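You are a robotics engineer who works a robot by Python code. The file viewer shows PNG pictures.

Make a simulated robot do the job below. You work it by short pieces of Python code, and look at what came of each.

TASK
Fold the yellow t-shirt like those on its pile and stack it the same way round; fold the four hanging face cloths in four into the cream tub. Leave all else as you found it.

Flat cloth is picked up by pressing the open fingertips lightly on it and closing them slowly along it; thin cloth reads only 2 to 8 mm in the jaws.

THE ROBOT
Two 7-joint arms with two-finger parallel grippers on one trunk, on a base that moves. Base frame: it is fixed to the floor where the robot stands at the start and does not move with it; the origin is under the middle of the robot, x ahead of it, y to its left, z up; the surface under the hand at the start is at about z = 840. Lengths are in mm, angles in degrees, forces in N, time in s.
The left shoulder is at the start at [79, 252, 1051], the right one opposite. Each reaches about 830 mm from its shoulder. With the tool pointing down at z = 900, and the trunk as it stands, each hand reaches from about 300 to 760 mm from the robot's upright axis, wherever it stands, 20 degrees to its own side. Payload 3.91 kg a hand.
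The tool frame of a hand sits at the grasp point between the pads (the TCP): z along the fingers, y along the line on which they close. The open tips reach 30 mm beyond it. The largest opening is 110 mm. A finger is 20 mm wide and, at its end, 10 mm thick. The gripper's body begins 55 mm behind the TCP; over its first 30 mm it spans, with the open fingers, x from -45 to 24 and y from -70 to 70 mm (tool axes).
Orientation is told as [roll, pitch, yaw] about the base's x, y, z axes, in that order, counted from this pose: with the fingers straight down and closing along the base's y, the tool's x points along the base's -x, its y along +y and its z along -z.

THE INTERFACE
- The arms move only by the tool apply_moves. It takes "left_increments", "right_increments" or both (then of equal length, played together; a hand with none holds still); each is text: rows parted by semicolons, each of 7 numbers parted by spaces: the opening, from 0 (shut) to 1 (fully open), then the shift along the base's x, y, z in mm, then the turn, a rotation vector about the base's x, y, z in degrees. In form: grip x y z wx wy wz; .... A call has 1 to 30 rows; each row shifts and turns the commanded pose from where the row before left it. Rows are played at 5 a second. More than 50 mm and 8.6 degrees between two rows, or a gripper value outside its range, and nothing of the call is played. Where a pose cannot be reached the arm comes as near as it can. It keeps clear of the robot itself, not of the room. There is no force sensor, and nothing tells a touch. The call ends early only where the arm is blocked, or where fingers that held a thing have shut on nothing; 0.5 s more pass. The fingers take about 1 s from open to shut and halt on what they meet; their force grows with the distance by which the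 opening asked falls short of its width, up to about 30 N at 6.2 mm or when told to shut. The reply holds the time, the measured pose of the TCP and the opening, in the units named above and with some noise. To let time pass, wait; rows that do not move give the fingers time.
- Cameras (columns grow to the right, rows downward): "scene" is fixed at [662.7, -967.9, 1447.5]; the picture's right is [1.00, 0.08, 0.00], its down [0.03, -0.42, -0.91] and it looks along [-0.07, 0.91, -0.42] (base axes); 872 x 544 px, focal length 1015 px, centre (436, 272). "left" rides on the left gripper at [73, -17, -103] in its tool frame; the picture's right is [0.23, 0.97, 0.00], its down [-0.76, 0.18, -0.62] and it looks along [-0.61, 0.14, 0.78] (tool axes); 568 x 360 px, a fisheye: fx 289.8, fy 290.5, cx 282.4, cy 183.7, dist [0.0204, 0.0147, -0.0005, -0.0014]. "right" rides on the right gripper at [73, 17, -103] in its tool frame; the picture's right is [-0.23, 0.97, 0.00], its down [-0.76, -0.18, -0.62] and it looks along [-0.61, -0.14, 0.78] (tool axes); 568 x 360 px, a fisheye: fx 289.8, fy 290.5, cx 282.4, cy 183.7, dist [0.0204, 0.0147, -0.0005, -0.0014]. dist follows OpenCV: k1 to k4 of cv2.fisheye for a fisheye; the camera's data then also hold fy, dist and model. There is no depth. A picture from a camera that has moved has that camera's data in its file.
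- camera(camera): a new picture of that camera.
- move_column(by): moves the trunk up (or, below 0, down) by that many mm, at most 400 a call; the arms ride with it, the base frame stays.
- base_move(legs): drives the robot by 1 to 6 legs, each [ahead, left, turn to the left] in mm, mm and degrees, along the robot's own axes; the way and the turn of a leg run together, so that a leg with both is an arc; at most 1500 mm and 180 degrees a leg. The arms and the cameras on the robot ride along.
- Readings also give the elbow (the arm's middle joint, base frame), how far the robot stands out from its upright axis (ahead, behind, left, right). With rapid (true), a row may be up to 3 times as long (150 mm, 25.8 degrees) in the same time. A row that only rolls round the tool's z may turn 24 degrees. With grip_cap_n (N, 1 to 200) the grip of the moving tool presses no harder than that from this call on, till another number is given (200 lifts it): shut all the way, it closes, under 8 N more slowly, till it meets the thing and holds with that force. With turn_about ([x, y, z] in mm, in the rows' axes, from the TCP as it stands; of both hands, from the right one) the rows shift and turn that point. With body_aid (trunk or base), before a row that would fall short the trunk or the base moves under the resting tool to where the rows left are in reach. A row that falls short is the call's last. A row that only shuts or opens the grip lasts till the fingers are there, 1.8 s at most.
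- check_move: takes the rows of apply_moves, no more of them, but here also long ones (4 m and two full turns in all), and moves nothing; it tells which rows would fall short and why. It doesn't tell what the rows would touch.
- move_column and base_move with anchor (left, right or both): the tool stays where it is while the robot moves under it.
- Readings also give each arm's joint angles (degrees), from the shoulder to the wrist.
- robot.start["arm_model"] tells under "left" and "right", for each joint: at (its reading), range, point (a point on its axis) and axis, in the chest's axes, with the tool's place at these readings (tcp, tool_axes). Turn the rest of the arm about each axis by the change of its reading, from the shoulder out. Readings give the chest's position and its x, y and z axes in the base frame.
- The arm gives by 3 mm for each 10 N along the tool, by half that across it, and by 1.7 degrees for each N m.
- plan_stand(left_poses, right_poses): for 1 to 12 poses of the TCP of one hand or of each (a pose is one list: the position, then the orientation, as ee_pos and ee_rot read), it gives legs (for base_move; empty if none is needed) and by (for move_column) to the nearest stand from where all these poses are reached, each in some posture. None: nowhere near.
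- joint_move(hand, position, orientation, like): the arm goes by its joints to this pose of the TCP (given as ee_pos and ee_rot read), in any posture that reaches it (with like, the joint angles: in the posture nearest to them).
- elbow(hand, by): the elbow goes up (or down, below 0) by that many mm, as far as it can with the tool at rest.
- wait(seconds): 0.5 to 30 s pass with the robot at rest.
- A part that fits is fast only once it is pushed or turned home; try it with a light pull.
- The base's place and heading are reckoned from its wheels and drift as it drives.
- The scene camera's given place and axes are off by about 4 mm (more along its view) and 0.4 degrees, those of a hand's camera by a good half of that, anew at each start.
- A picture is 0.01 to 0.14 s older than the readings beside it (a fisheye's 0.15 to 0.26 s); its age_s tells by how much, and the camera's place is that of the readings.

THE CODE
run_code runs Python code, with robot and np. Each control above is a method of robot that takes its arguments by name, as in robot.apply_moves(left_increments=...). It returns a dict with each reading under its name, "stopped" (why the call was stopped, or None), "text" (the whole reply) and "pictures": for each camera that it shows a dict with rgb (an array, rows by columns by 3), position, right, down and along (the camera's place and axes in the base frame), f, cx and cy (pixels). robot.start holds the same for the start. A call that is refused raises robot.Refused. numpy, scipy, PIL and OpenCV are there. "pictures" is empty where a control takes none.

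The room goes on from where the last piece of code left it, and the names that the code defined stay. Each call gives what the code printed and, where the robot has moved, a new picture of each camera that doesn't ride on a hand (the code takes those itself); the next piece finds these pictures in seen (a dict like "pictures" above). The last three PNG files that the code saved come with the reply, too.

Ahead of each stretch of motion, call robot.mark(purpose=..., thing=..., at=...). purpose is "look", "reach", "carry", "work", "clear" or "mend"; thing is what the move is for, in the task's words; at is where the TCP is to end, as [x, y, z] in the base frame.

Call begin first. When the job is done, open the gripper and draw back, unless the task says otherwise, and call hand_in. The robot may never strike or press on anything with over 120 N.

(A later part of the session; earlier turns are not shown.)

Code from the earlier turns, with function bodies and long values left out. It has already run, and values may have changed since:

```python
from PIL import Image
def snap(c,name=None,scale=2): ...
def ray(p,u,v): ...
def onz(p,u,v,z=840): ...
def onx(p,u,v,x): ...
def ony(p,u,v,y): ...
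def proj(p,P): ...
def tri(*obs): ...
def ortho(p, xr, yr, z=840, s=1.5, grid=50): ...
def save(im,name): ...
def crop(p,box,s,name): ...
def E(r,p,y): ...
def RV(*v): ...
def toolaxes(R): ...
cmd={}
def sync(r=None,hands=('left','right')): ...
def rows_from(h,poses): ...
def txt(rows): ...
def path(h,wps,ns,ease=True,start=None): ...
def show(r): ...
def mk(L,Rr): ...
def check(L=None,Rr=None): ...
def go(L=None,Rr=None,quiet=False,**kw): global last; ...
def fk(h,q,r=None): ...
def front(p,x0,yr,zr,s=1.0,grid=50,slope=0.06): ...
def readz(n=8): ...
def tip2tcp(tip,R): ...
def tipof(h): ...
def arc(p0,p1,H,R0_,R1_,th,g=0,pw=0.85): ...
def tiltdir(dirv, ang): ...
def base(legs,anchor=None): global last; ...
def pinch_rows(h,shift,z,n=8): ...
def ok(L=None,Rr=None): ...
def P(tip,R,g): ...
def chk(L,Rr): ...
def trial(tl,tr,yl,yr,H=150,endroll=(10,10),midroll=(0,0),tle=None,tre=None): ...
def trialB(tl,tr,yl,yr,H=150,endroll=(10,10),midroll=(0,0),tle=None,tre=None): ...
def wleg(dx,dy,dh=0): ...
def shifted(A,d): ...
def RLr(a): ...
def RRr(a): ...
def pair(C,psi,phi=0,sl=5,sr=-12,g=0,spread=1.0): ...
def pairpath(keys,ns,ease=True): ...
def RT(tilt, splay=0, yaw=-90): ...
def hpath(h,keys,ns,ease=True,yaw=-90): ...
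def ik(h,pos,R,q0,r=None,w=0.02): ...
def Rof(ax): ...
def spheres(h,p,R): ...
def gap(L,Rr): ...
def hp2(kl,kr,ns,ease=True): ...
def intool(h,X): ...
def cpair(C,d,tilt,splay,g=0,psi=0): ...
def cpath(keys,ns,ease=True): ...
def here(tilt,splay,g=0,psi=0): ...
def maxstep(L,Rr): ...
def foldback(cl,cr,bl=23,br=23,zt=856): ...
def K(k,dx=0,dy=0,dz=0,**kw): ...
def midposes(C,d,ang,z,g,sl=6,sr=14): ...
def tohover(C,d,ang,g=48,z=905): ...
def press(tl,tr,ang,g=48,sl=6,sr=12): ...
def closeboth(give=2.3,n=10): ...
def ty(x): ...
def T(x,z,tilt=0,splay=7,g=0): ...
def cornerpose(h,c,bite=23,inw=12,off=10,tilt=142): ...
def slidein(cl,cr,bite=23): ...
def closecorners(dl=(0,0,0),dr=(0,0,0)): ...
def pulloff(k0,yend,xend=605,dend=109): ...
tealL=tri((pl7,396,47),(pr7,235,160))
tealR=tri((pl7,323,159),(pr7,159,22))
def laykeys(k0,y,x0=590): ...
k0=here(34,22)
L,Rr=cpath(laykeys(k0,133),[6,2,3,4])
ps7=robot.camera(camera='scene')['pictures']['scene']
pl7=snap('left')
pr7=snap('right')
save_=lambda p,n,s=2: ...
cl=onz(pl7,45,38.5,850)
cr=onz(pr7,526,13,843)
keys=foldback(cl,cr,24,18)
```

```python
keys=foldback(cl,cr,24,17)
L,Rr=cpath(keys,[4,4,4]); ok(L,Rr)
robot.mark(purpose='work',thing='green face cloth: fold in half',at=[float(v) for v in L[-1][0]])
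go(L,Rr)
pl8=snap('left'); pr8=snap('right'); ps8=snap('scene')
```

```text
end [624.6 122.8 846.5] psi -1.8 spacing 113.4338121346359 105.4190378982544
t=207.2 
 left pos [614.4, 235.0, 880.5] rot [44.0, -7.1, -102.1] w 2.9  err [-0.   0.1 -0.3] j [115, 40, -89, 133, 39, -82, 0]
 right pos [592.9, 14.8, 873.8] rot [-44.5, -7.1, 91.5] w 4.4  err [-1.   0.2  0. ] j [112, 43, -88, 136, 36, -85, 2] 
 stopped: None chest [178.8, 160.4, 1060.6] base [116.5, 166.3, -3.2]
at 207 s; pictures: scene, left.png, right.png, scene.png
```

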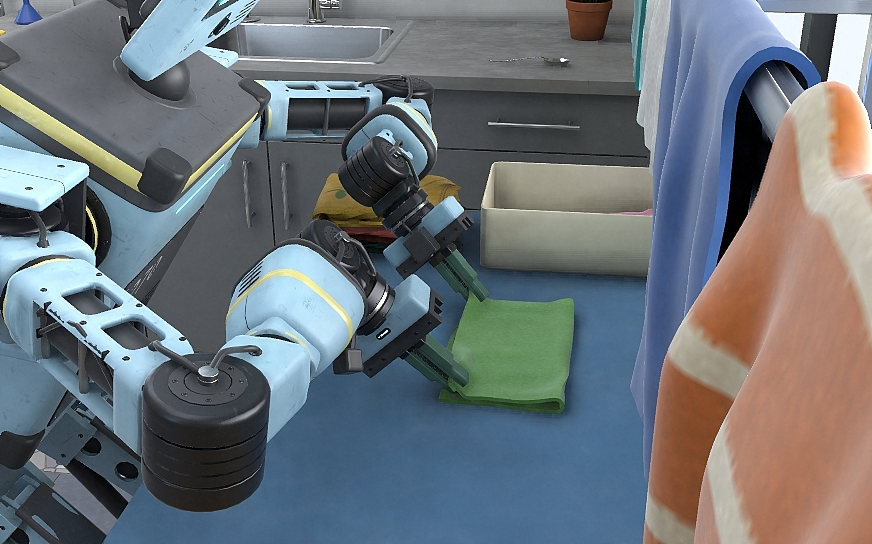

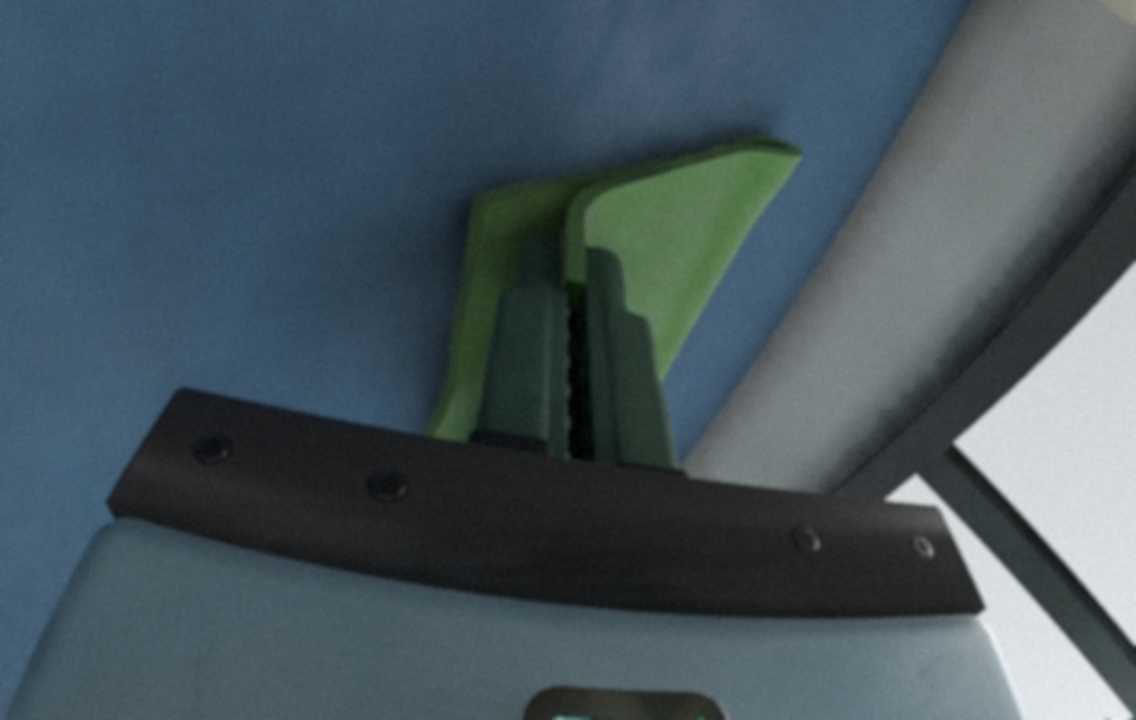

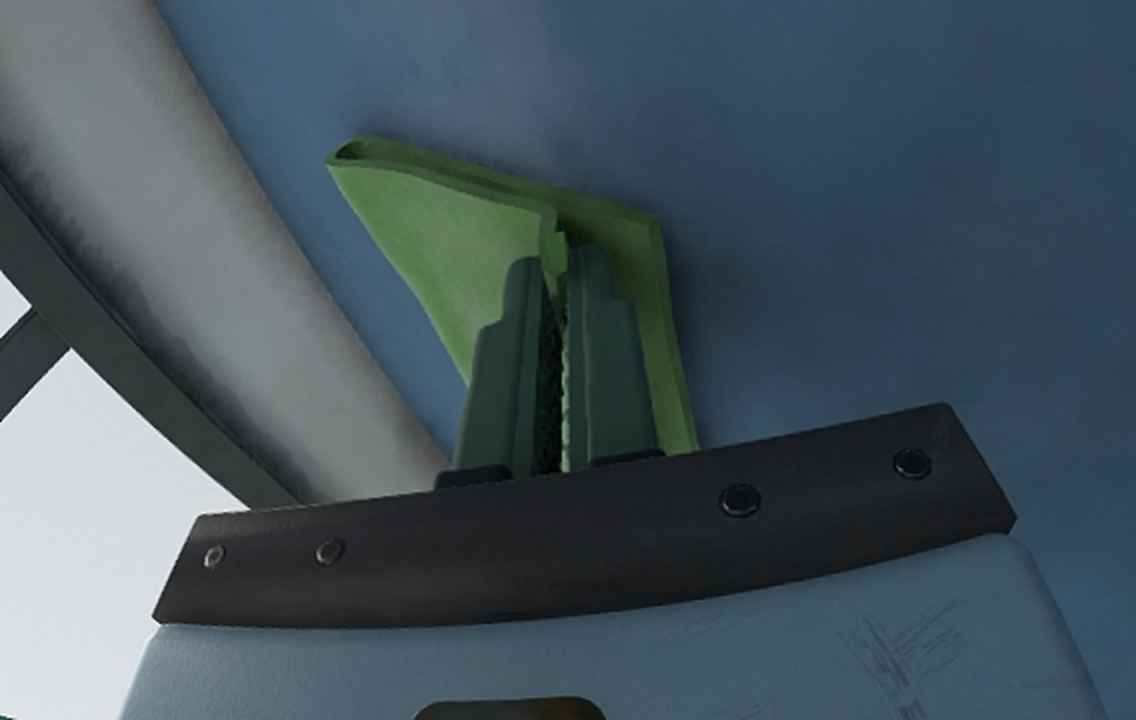

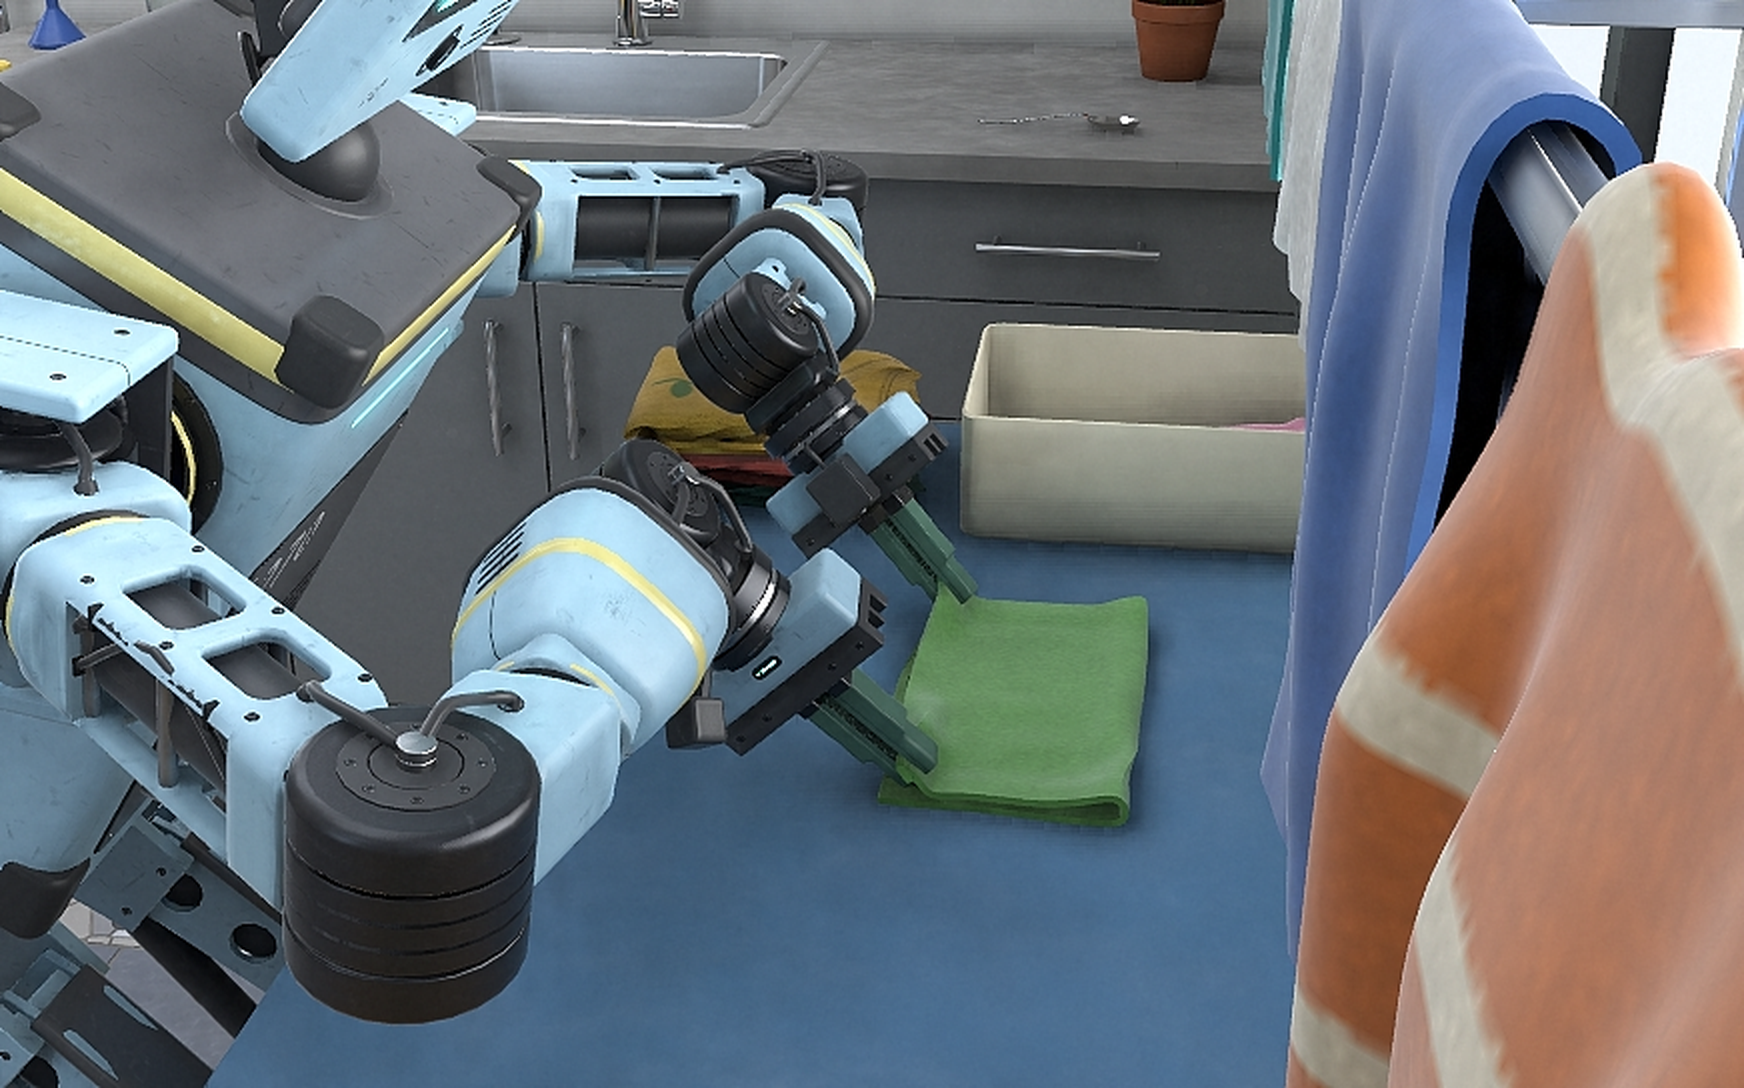

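```python
psi=keys[-1][7]
k0=here(44,10,0,psi)
L,Rr=cpath([k0,K(k0,-2,0,4,g=15),K(k0,-35,3,14,g=18,tilt=36)],[2,3],ease=False); ok(L,Rr)
robot.mark(purpose='clear',thing='green face cloth',at=[float(v) for v in L[-1][0]])
go(L,Rr)
ps8=snap('scene'); pl8=snap('left'); pr8=snap('right')
Image.fromarray(ortho(ps8,(540,820),(-50,300),z=848,s=3)).save('o.png')
```

```text
t=208.8 
 left pos [582.4, 237.7, 896.9] rot [36.6, -8.1, -101.2] w 16.5  err [-0.2  0.1 -0.5] j [117, 41, -84, 136, 52, -86, 0]
 right pos [561.7, 17.0, 890.3] rot [-36.6, -8.0, 90.5] w 16.7  err [-0.3 -0.3 -0.1] j [116, 43, -84, 139, 50, -88, 3] 
 stopped: None chest [178.9, 160.3, 1060.4] base [116.5, 166.3, -3.2]
at 209 s; pictures: scene, left.png, right.png, o.png
```

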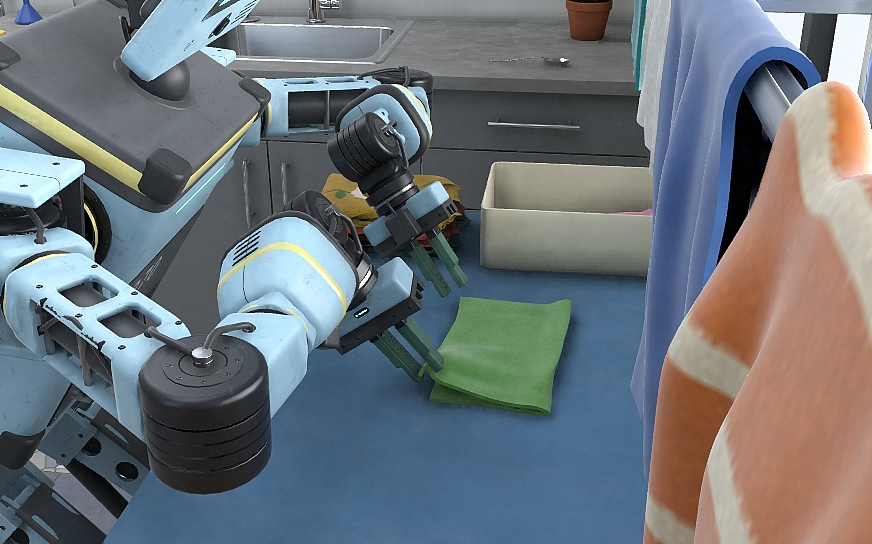

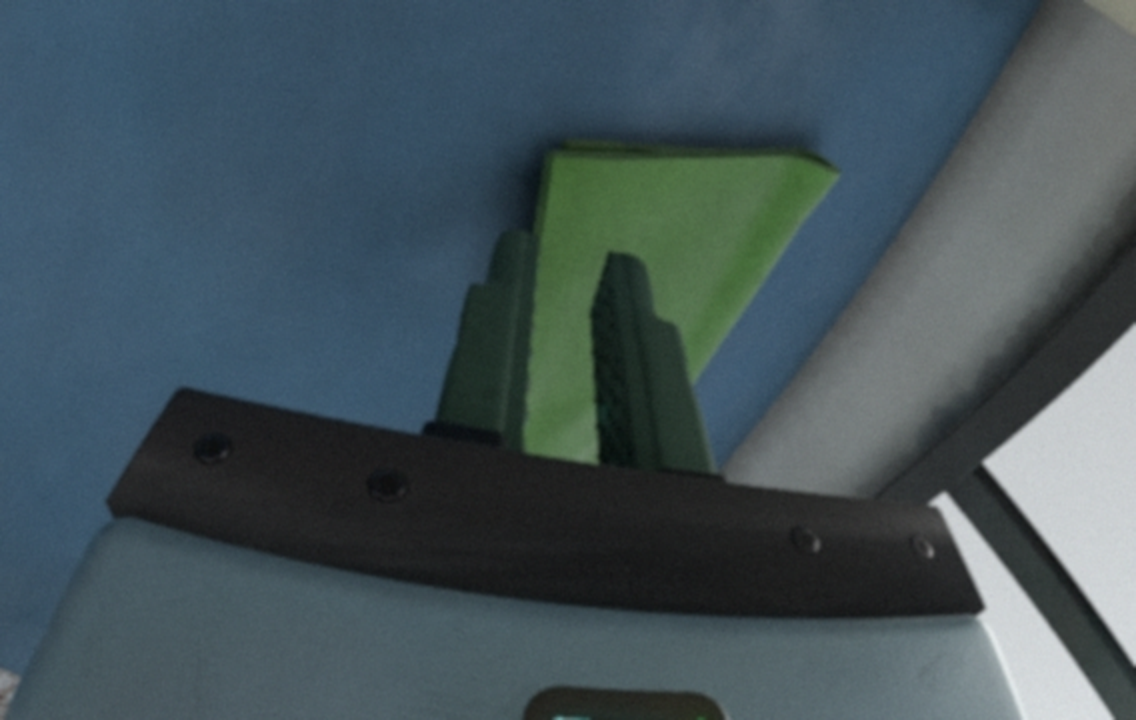

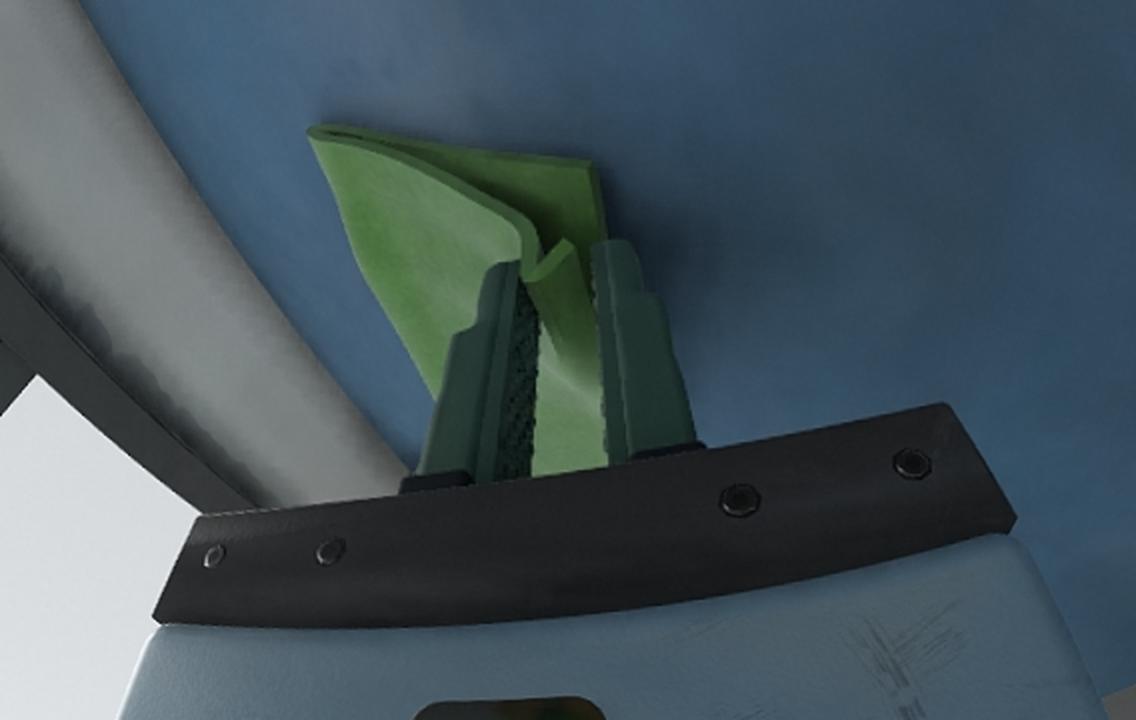

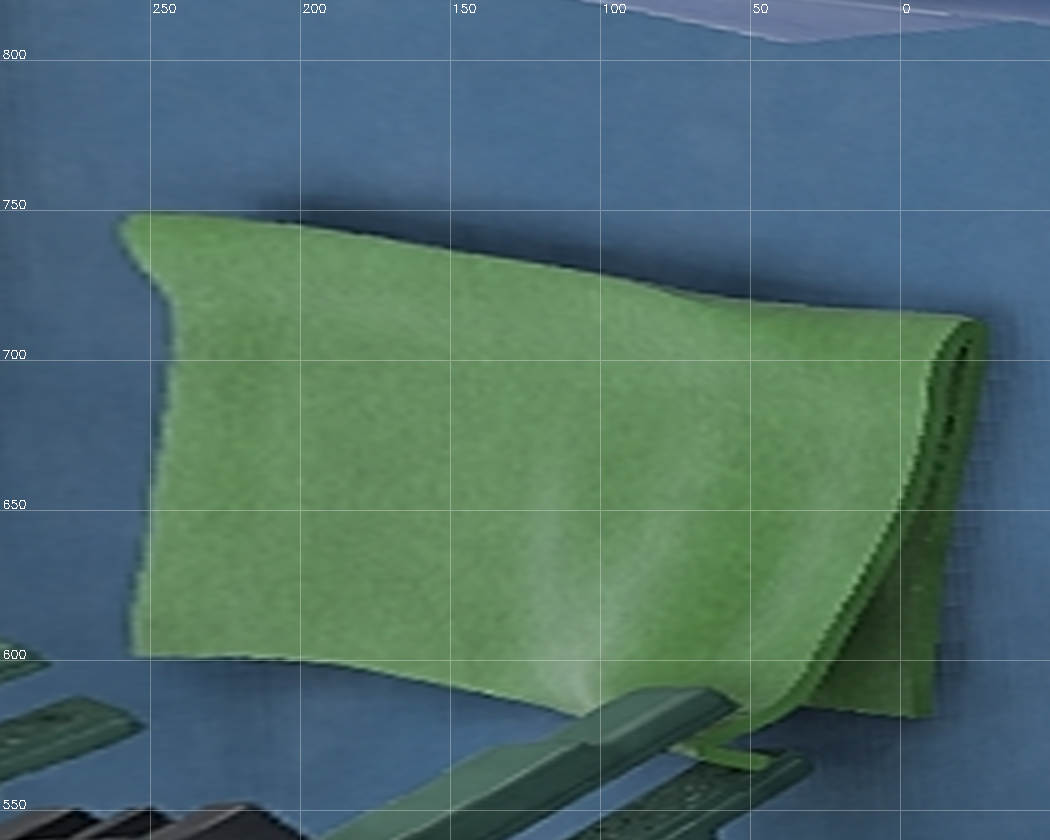

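```python
p,R,g=cmd['right']
Rr=[(p+[8,0,0],R,18/110),(p+[17,-1,1],R,24/110),(p+[20,-1,4],R,38/110),(p+[20,-1,8],R,50/110)]
ok(None,Rr)
robot.mark(purpose='mend',thing='green face cloth: free the curled corner',at=[float(v) for v in Rr[-1][0]])
go(None,Rr)
ps8=snap('scene'); pr8=snap('right')
Image.fromarray(ortho(ps8,(540,820),(-50,300),z=848,s=3)).save('o.png')
```

```text
t=210.0 
 left pos [582.4, 237.8, 896.8] rot [36.6, -8.1, -101.2] w 16.5  err [-0.2  0.2 -0.6] j [117, 41, -84, 136, 52, -86, 0]
 right pos [581.9, 16.0, 898.8] rot [-36.5, -7.9, 90.5] w 50.4  err [-0.1 -0.3  0.4] j [116, 43, -83, 135, 52, -87, 0] 
 stopped: None chest [178.8, 160.3, 1060.4] base [116.5, 166.3, -3.2]
at 210 s; pictures: scene, scene.png, right.png, o.png
```

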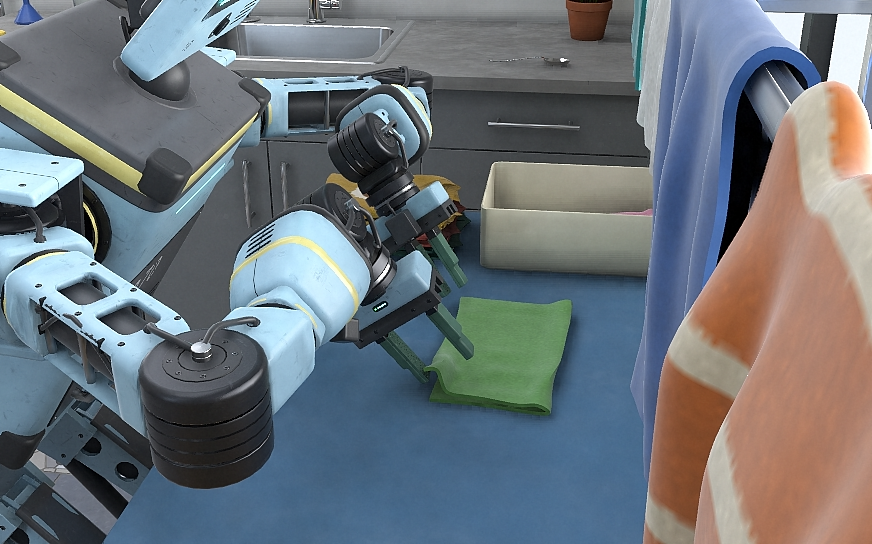

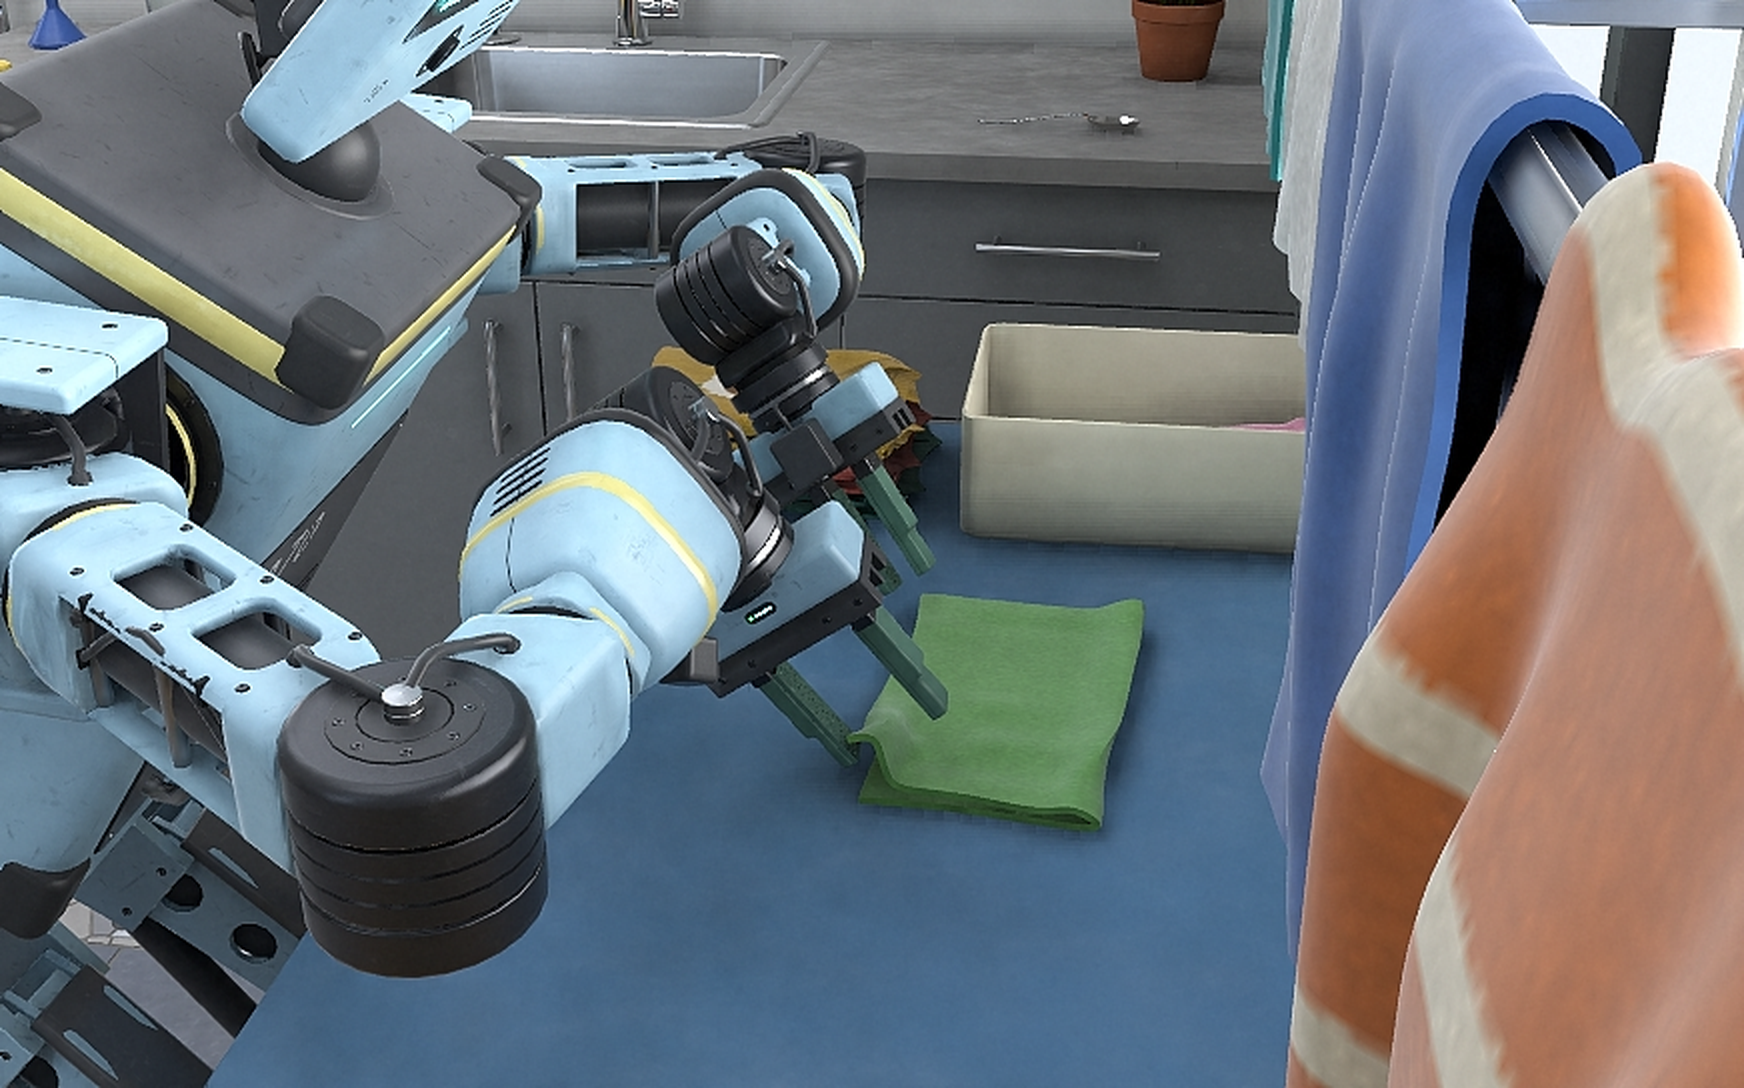

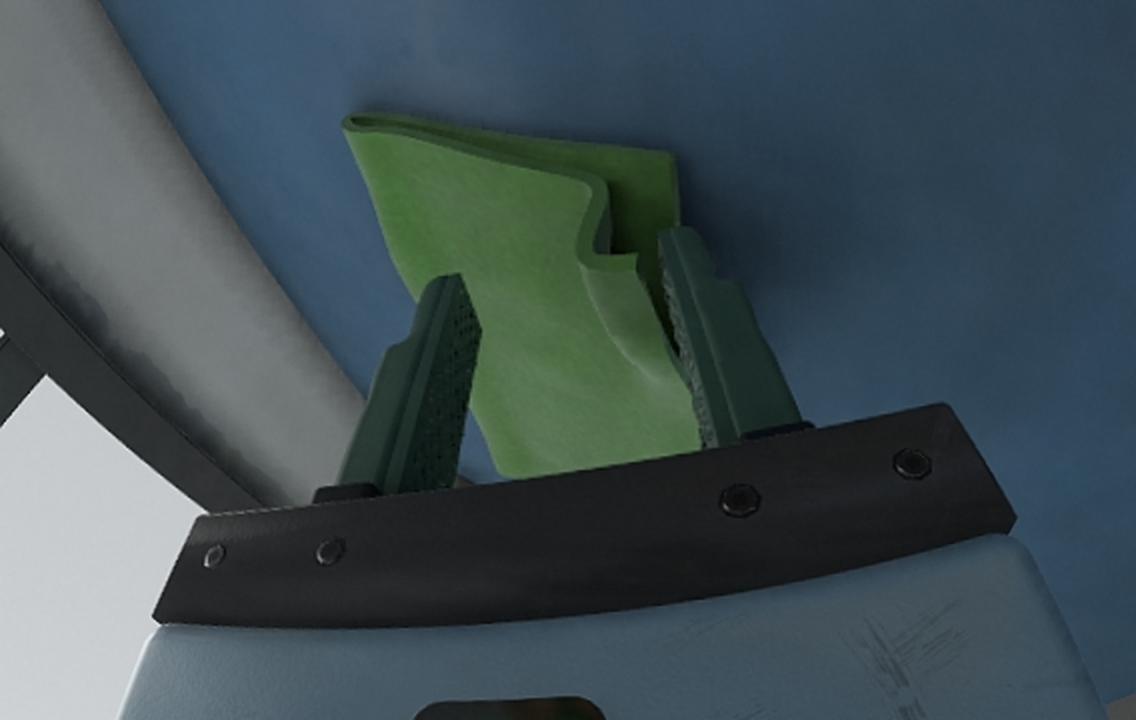

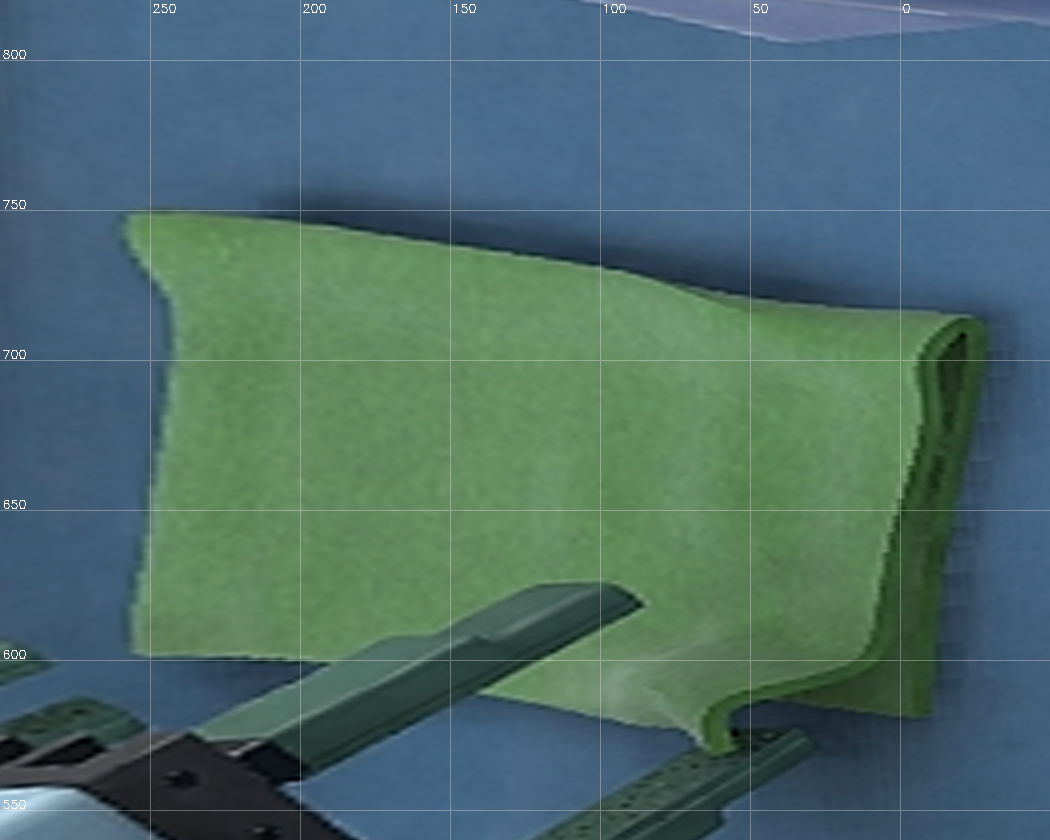

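```python
p,R,g=cmd['right']
Rr=[(p+[-12,0,1],R,g),(p+[-26,0,4],R,g),(p+[-36,0,12],R,g)]
ok(None,Rr)
robot.mark(purpose='clear',thing='green face cloth',at=[float(v) for v in Rr[-1][0]])
go(None,Rr)
ps8=snap('scene'); pr8=snap('right')
Image.fromarray(ortho(ps8,(540,820),(-50,300),z=848,s=3)).save('o.png')
```

```text
t=211.0 
 left pos [582.4, 237.8, 896.9] rot [36.6, -8.1, -101.2] w 16.5  err [-0.2  0.2 -0.5] j [117, 41, -84, 136, 52, -86, 0]
 right pos [545.4, 16.0, 910.7] rot [-36.6, -8.0, 90.5] w 50.4  err [-0.6 -0.3  0.3] j [119, 43, -82, 142, 54, -91, 5] 
 stopped: None chest [178.6, 160.4, 1059.7] base [116.5, 166.3, -3.2]
at 211 s; pictures: scene, scene.png, right.png, o.png
```

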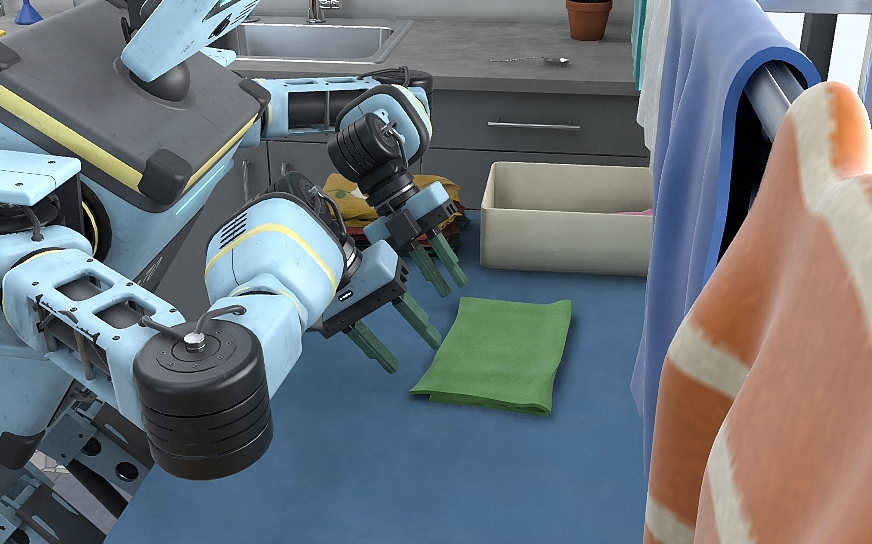

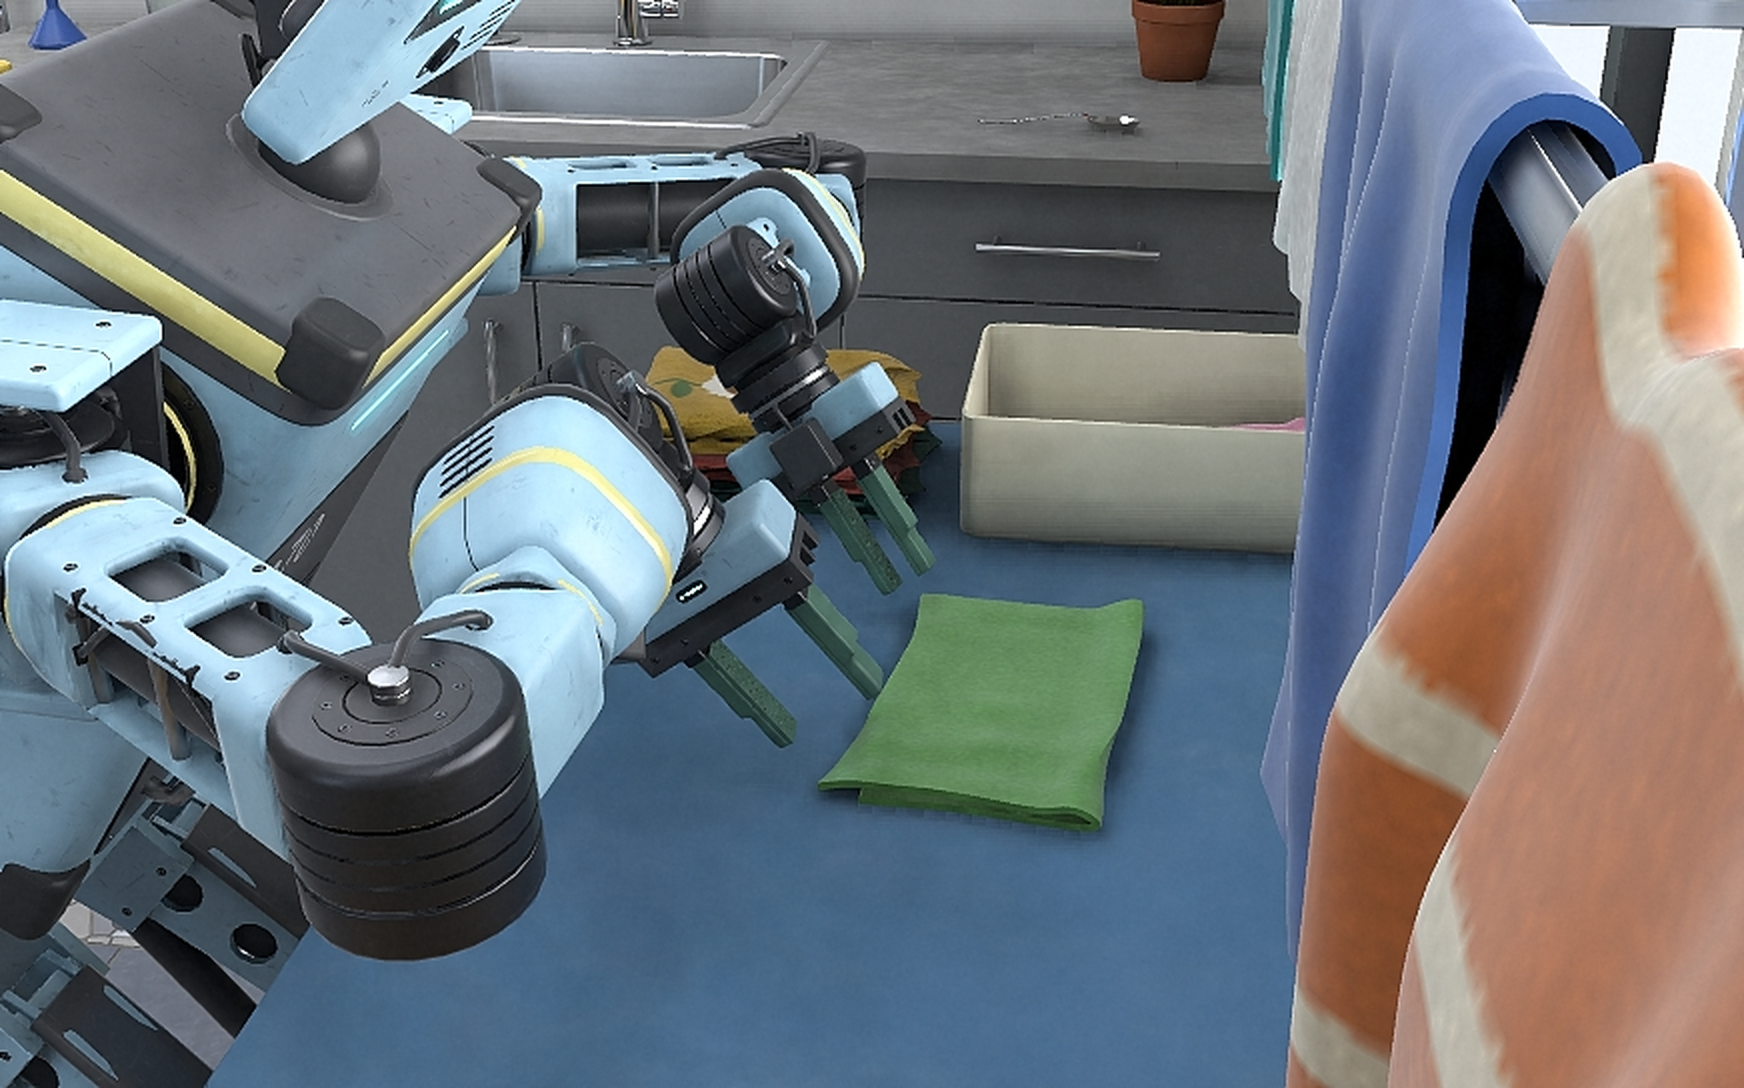

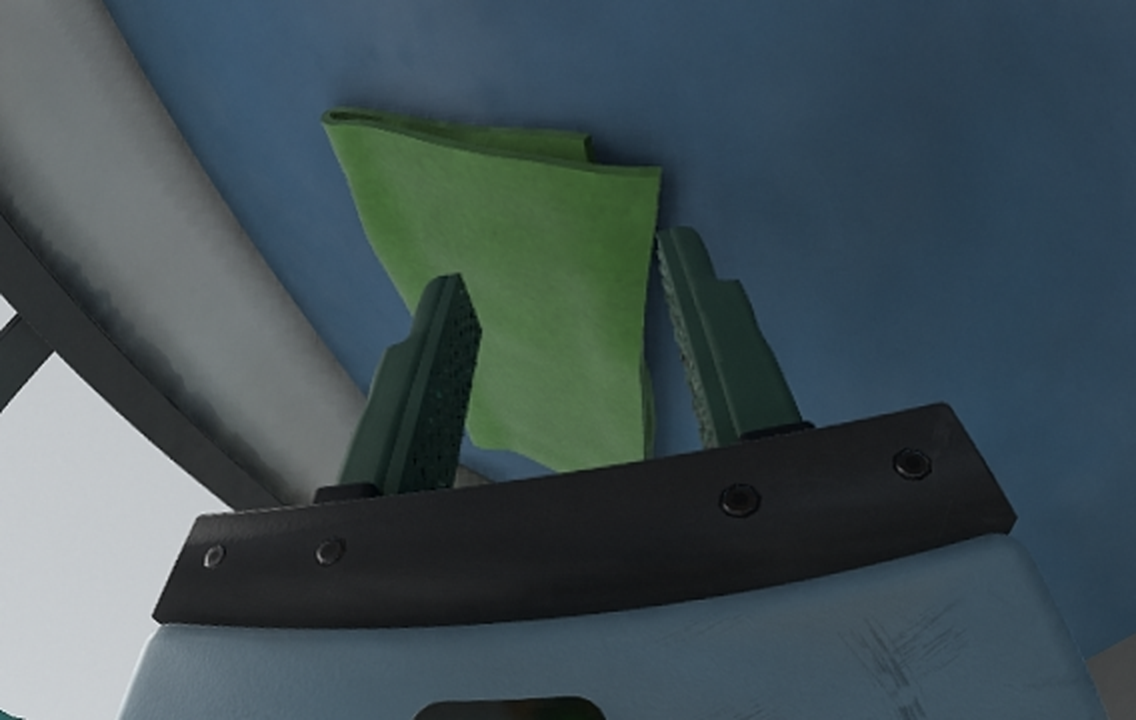

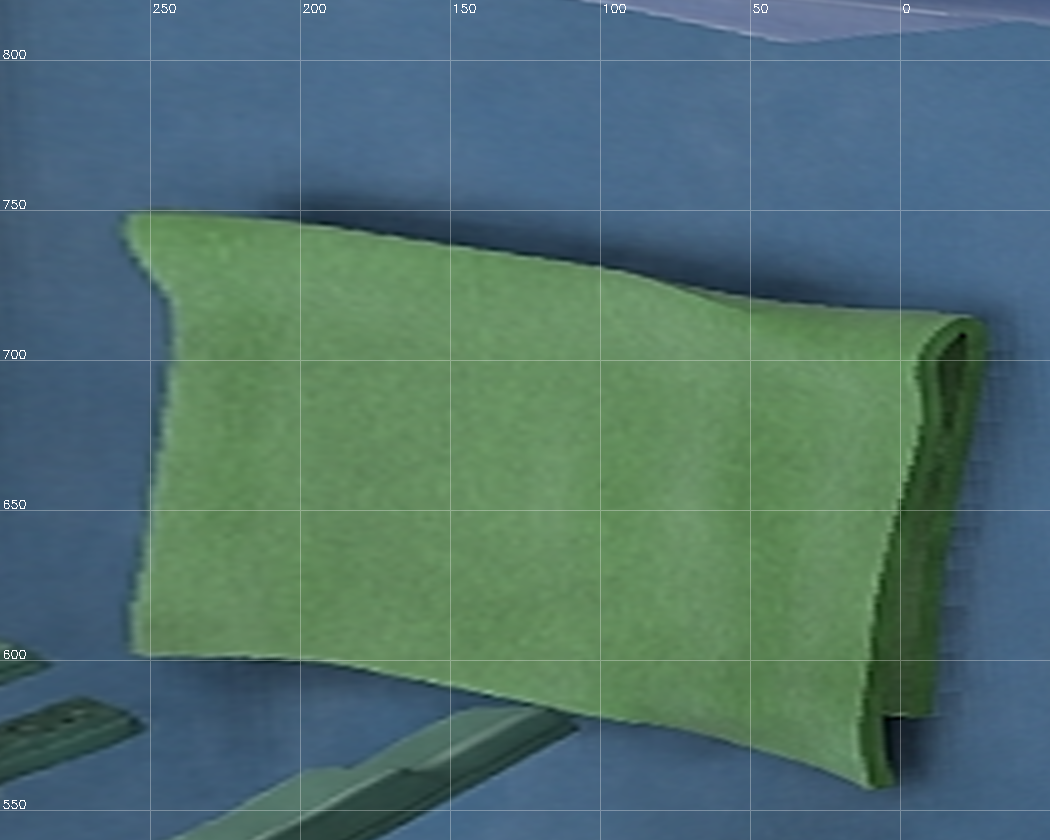

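```python
ang=-7
L,Rr=tohover((654,118),56,ang)
print(maxstep.__doc__); 
for h,A in (('left',L),('right',Rr)):
    rw=rows_from(h,A); print(np.linalg.norm(rw[:,1:4],axis=1).max(),np.linalg.norm(rw[:,4:7],axis=1).max())
print(gap(L,Rr))
ok(L,Rr)
```

```text
None
20.578323658681565 7.549609660839055
13.222024243084652 7.549609660839064
[142. 136. 129. 122. 114. 106.  98.  88.  78.  68.  58.  50.  45.  44.]
at 211 s; pictures: scene
```

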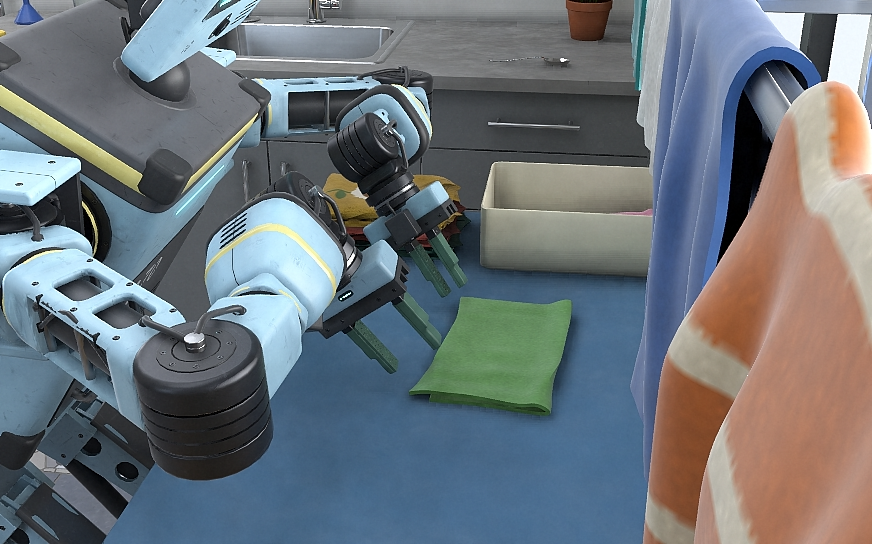

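```python
robot.mark(purpose='reach',thing='green face cloth: middle line',at=[float(v) for v in L[-1][0]])
go(L,Rr)
pl7=snap('left'); pr7=snap('right')
a=ortho(pl7,(530,790),(-50,290),z=852,s=2.5); b=ortho(pr7,(530,790),(-50,290),z=845,s=2.5)
Image.fromarray(np.hstack([a,b])).save('o.png')
```

```text
t=214.4 
 left pos [712.2, 111.5, 938.3] rot [0.0, -6.0, 173.0] w 48.4  err [-0.5  0.7 -0. ] j [129, -3, -85, 49, 96, -101, -130]
 right pos [591.1, 125.5, 930.6] rot [-0.2, -14.0, -6.9] w 47.3  err [-0.1 -0.2 -0. ] j [127, 15, -82, 106, 82, -98, 93] 
 stopped: None chest [178.7, 160.4, 1060.0] base [116.5, 166.3, -3.2]
at 214 s; pictures: scene, left.png, right.png, o.png
```

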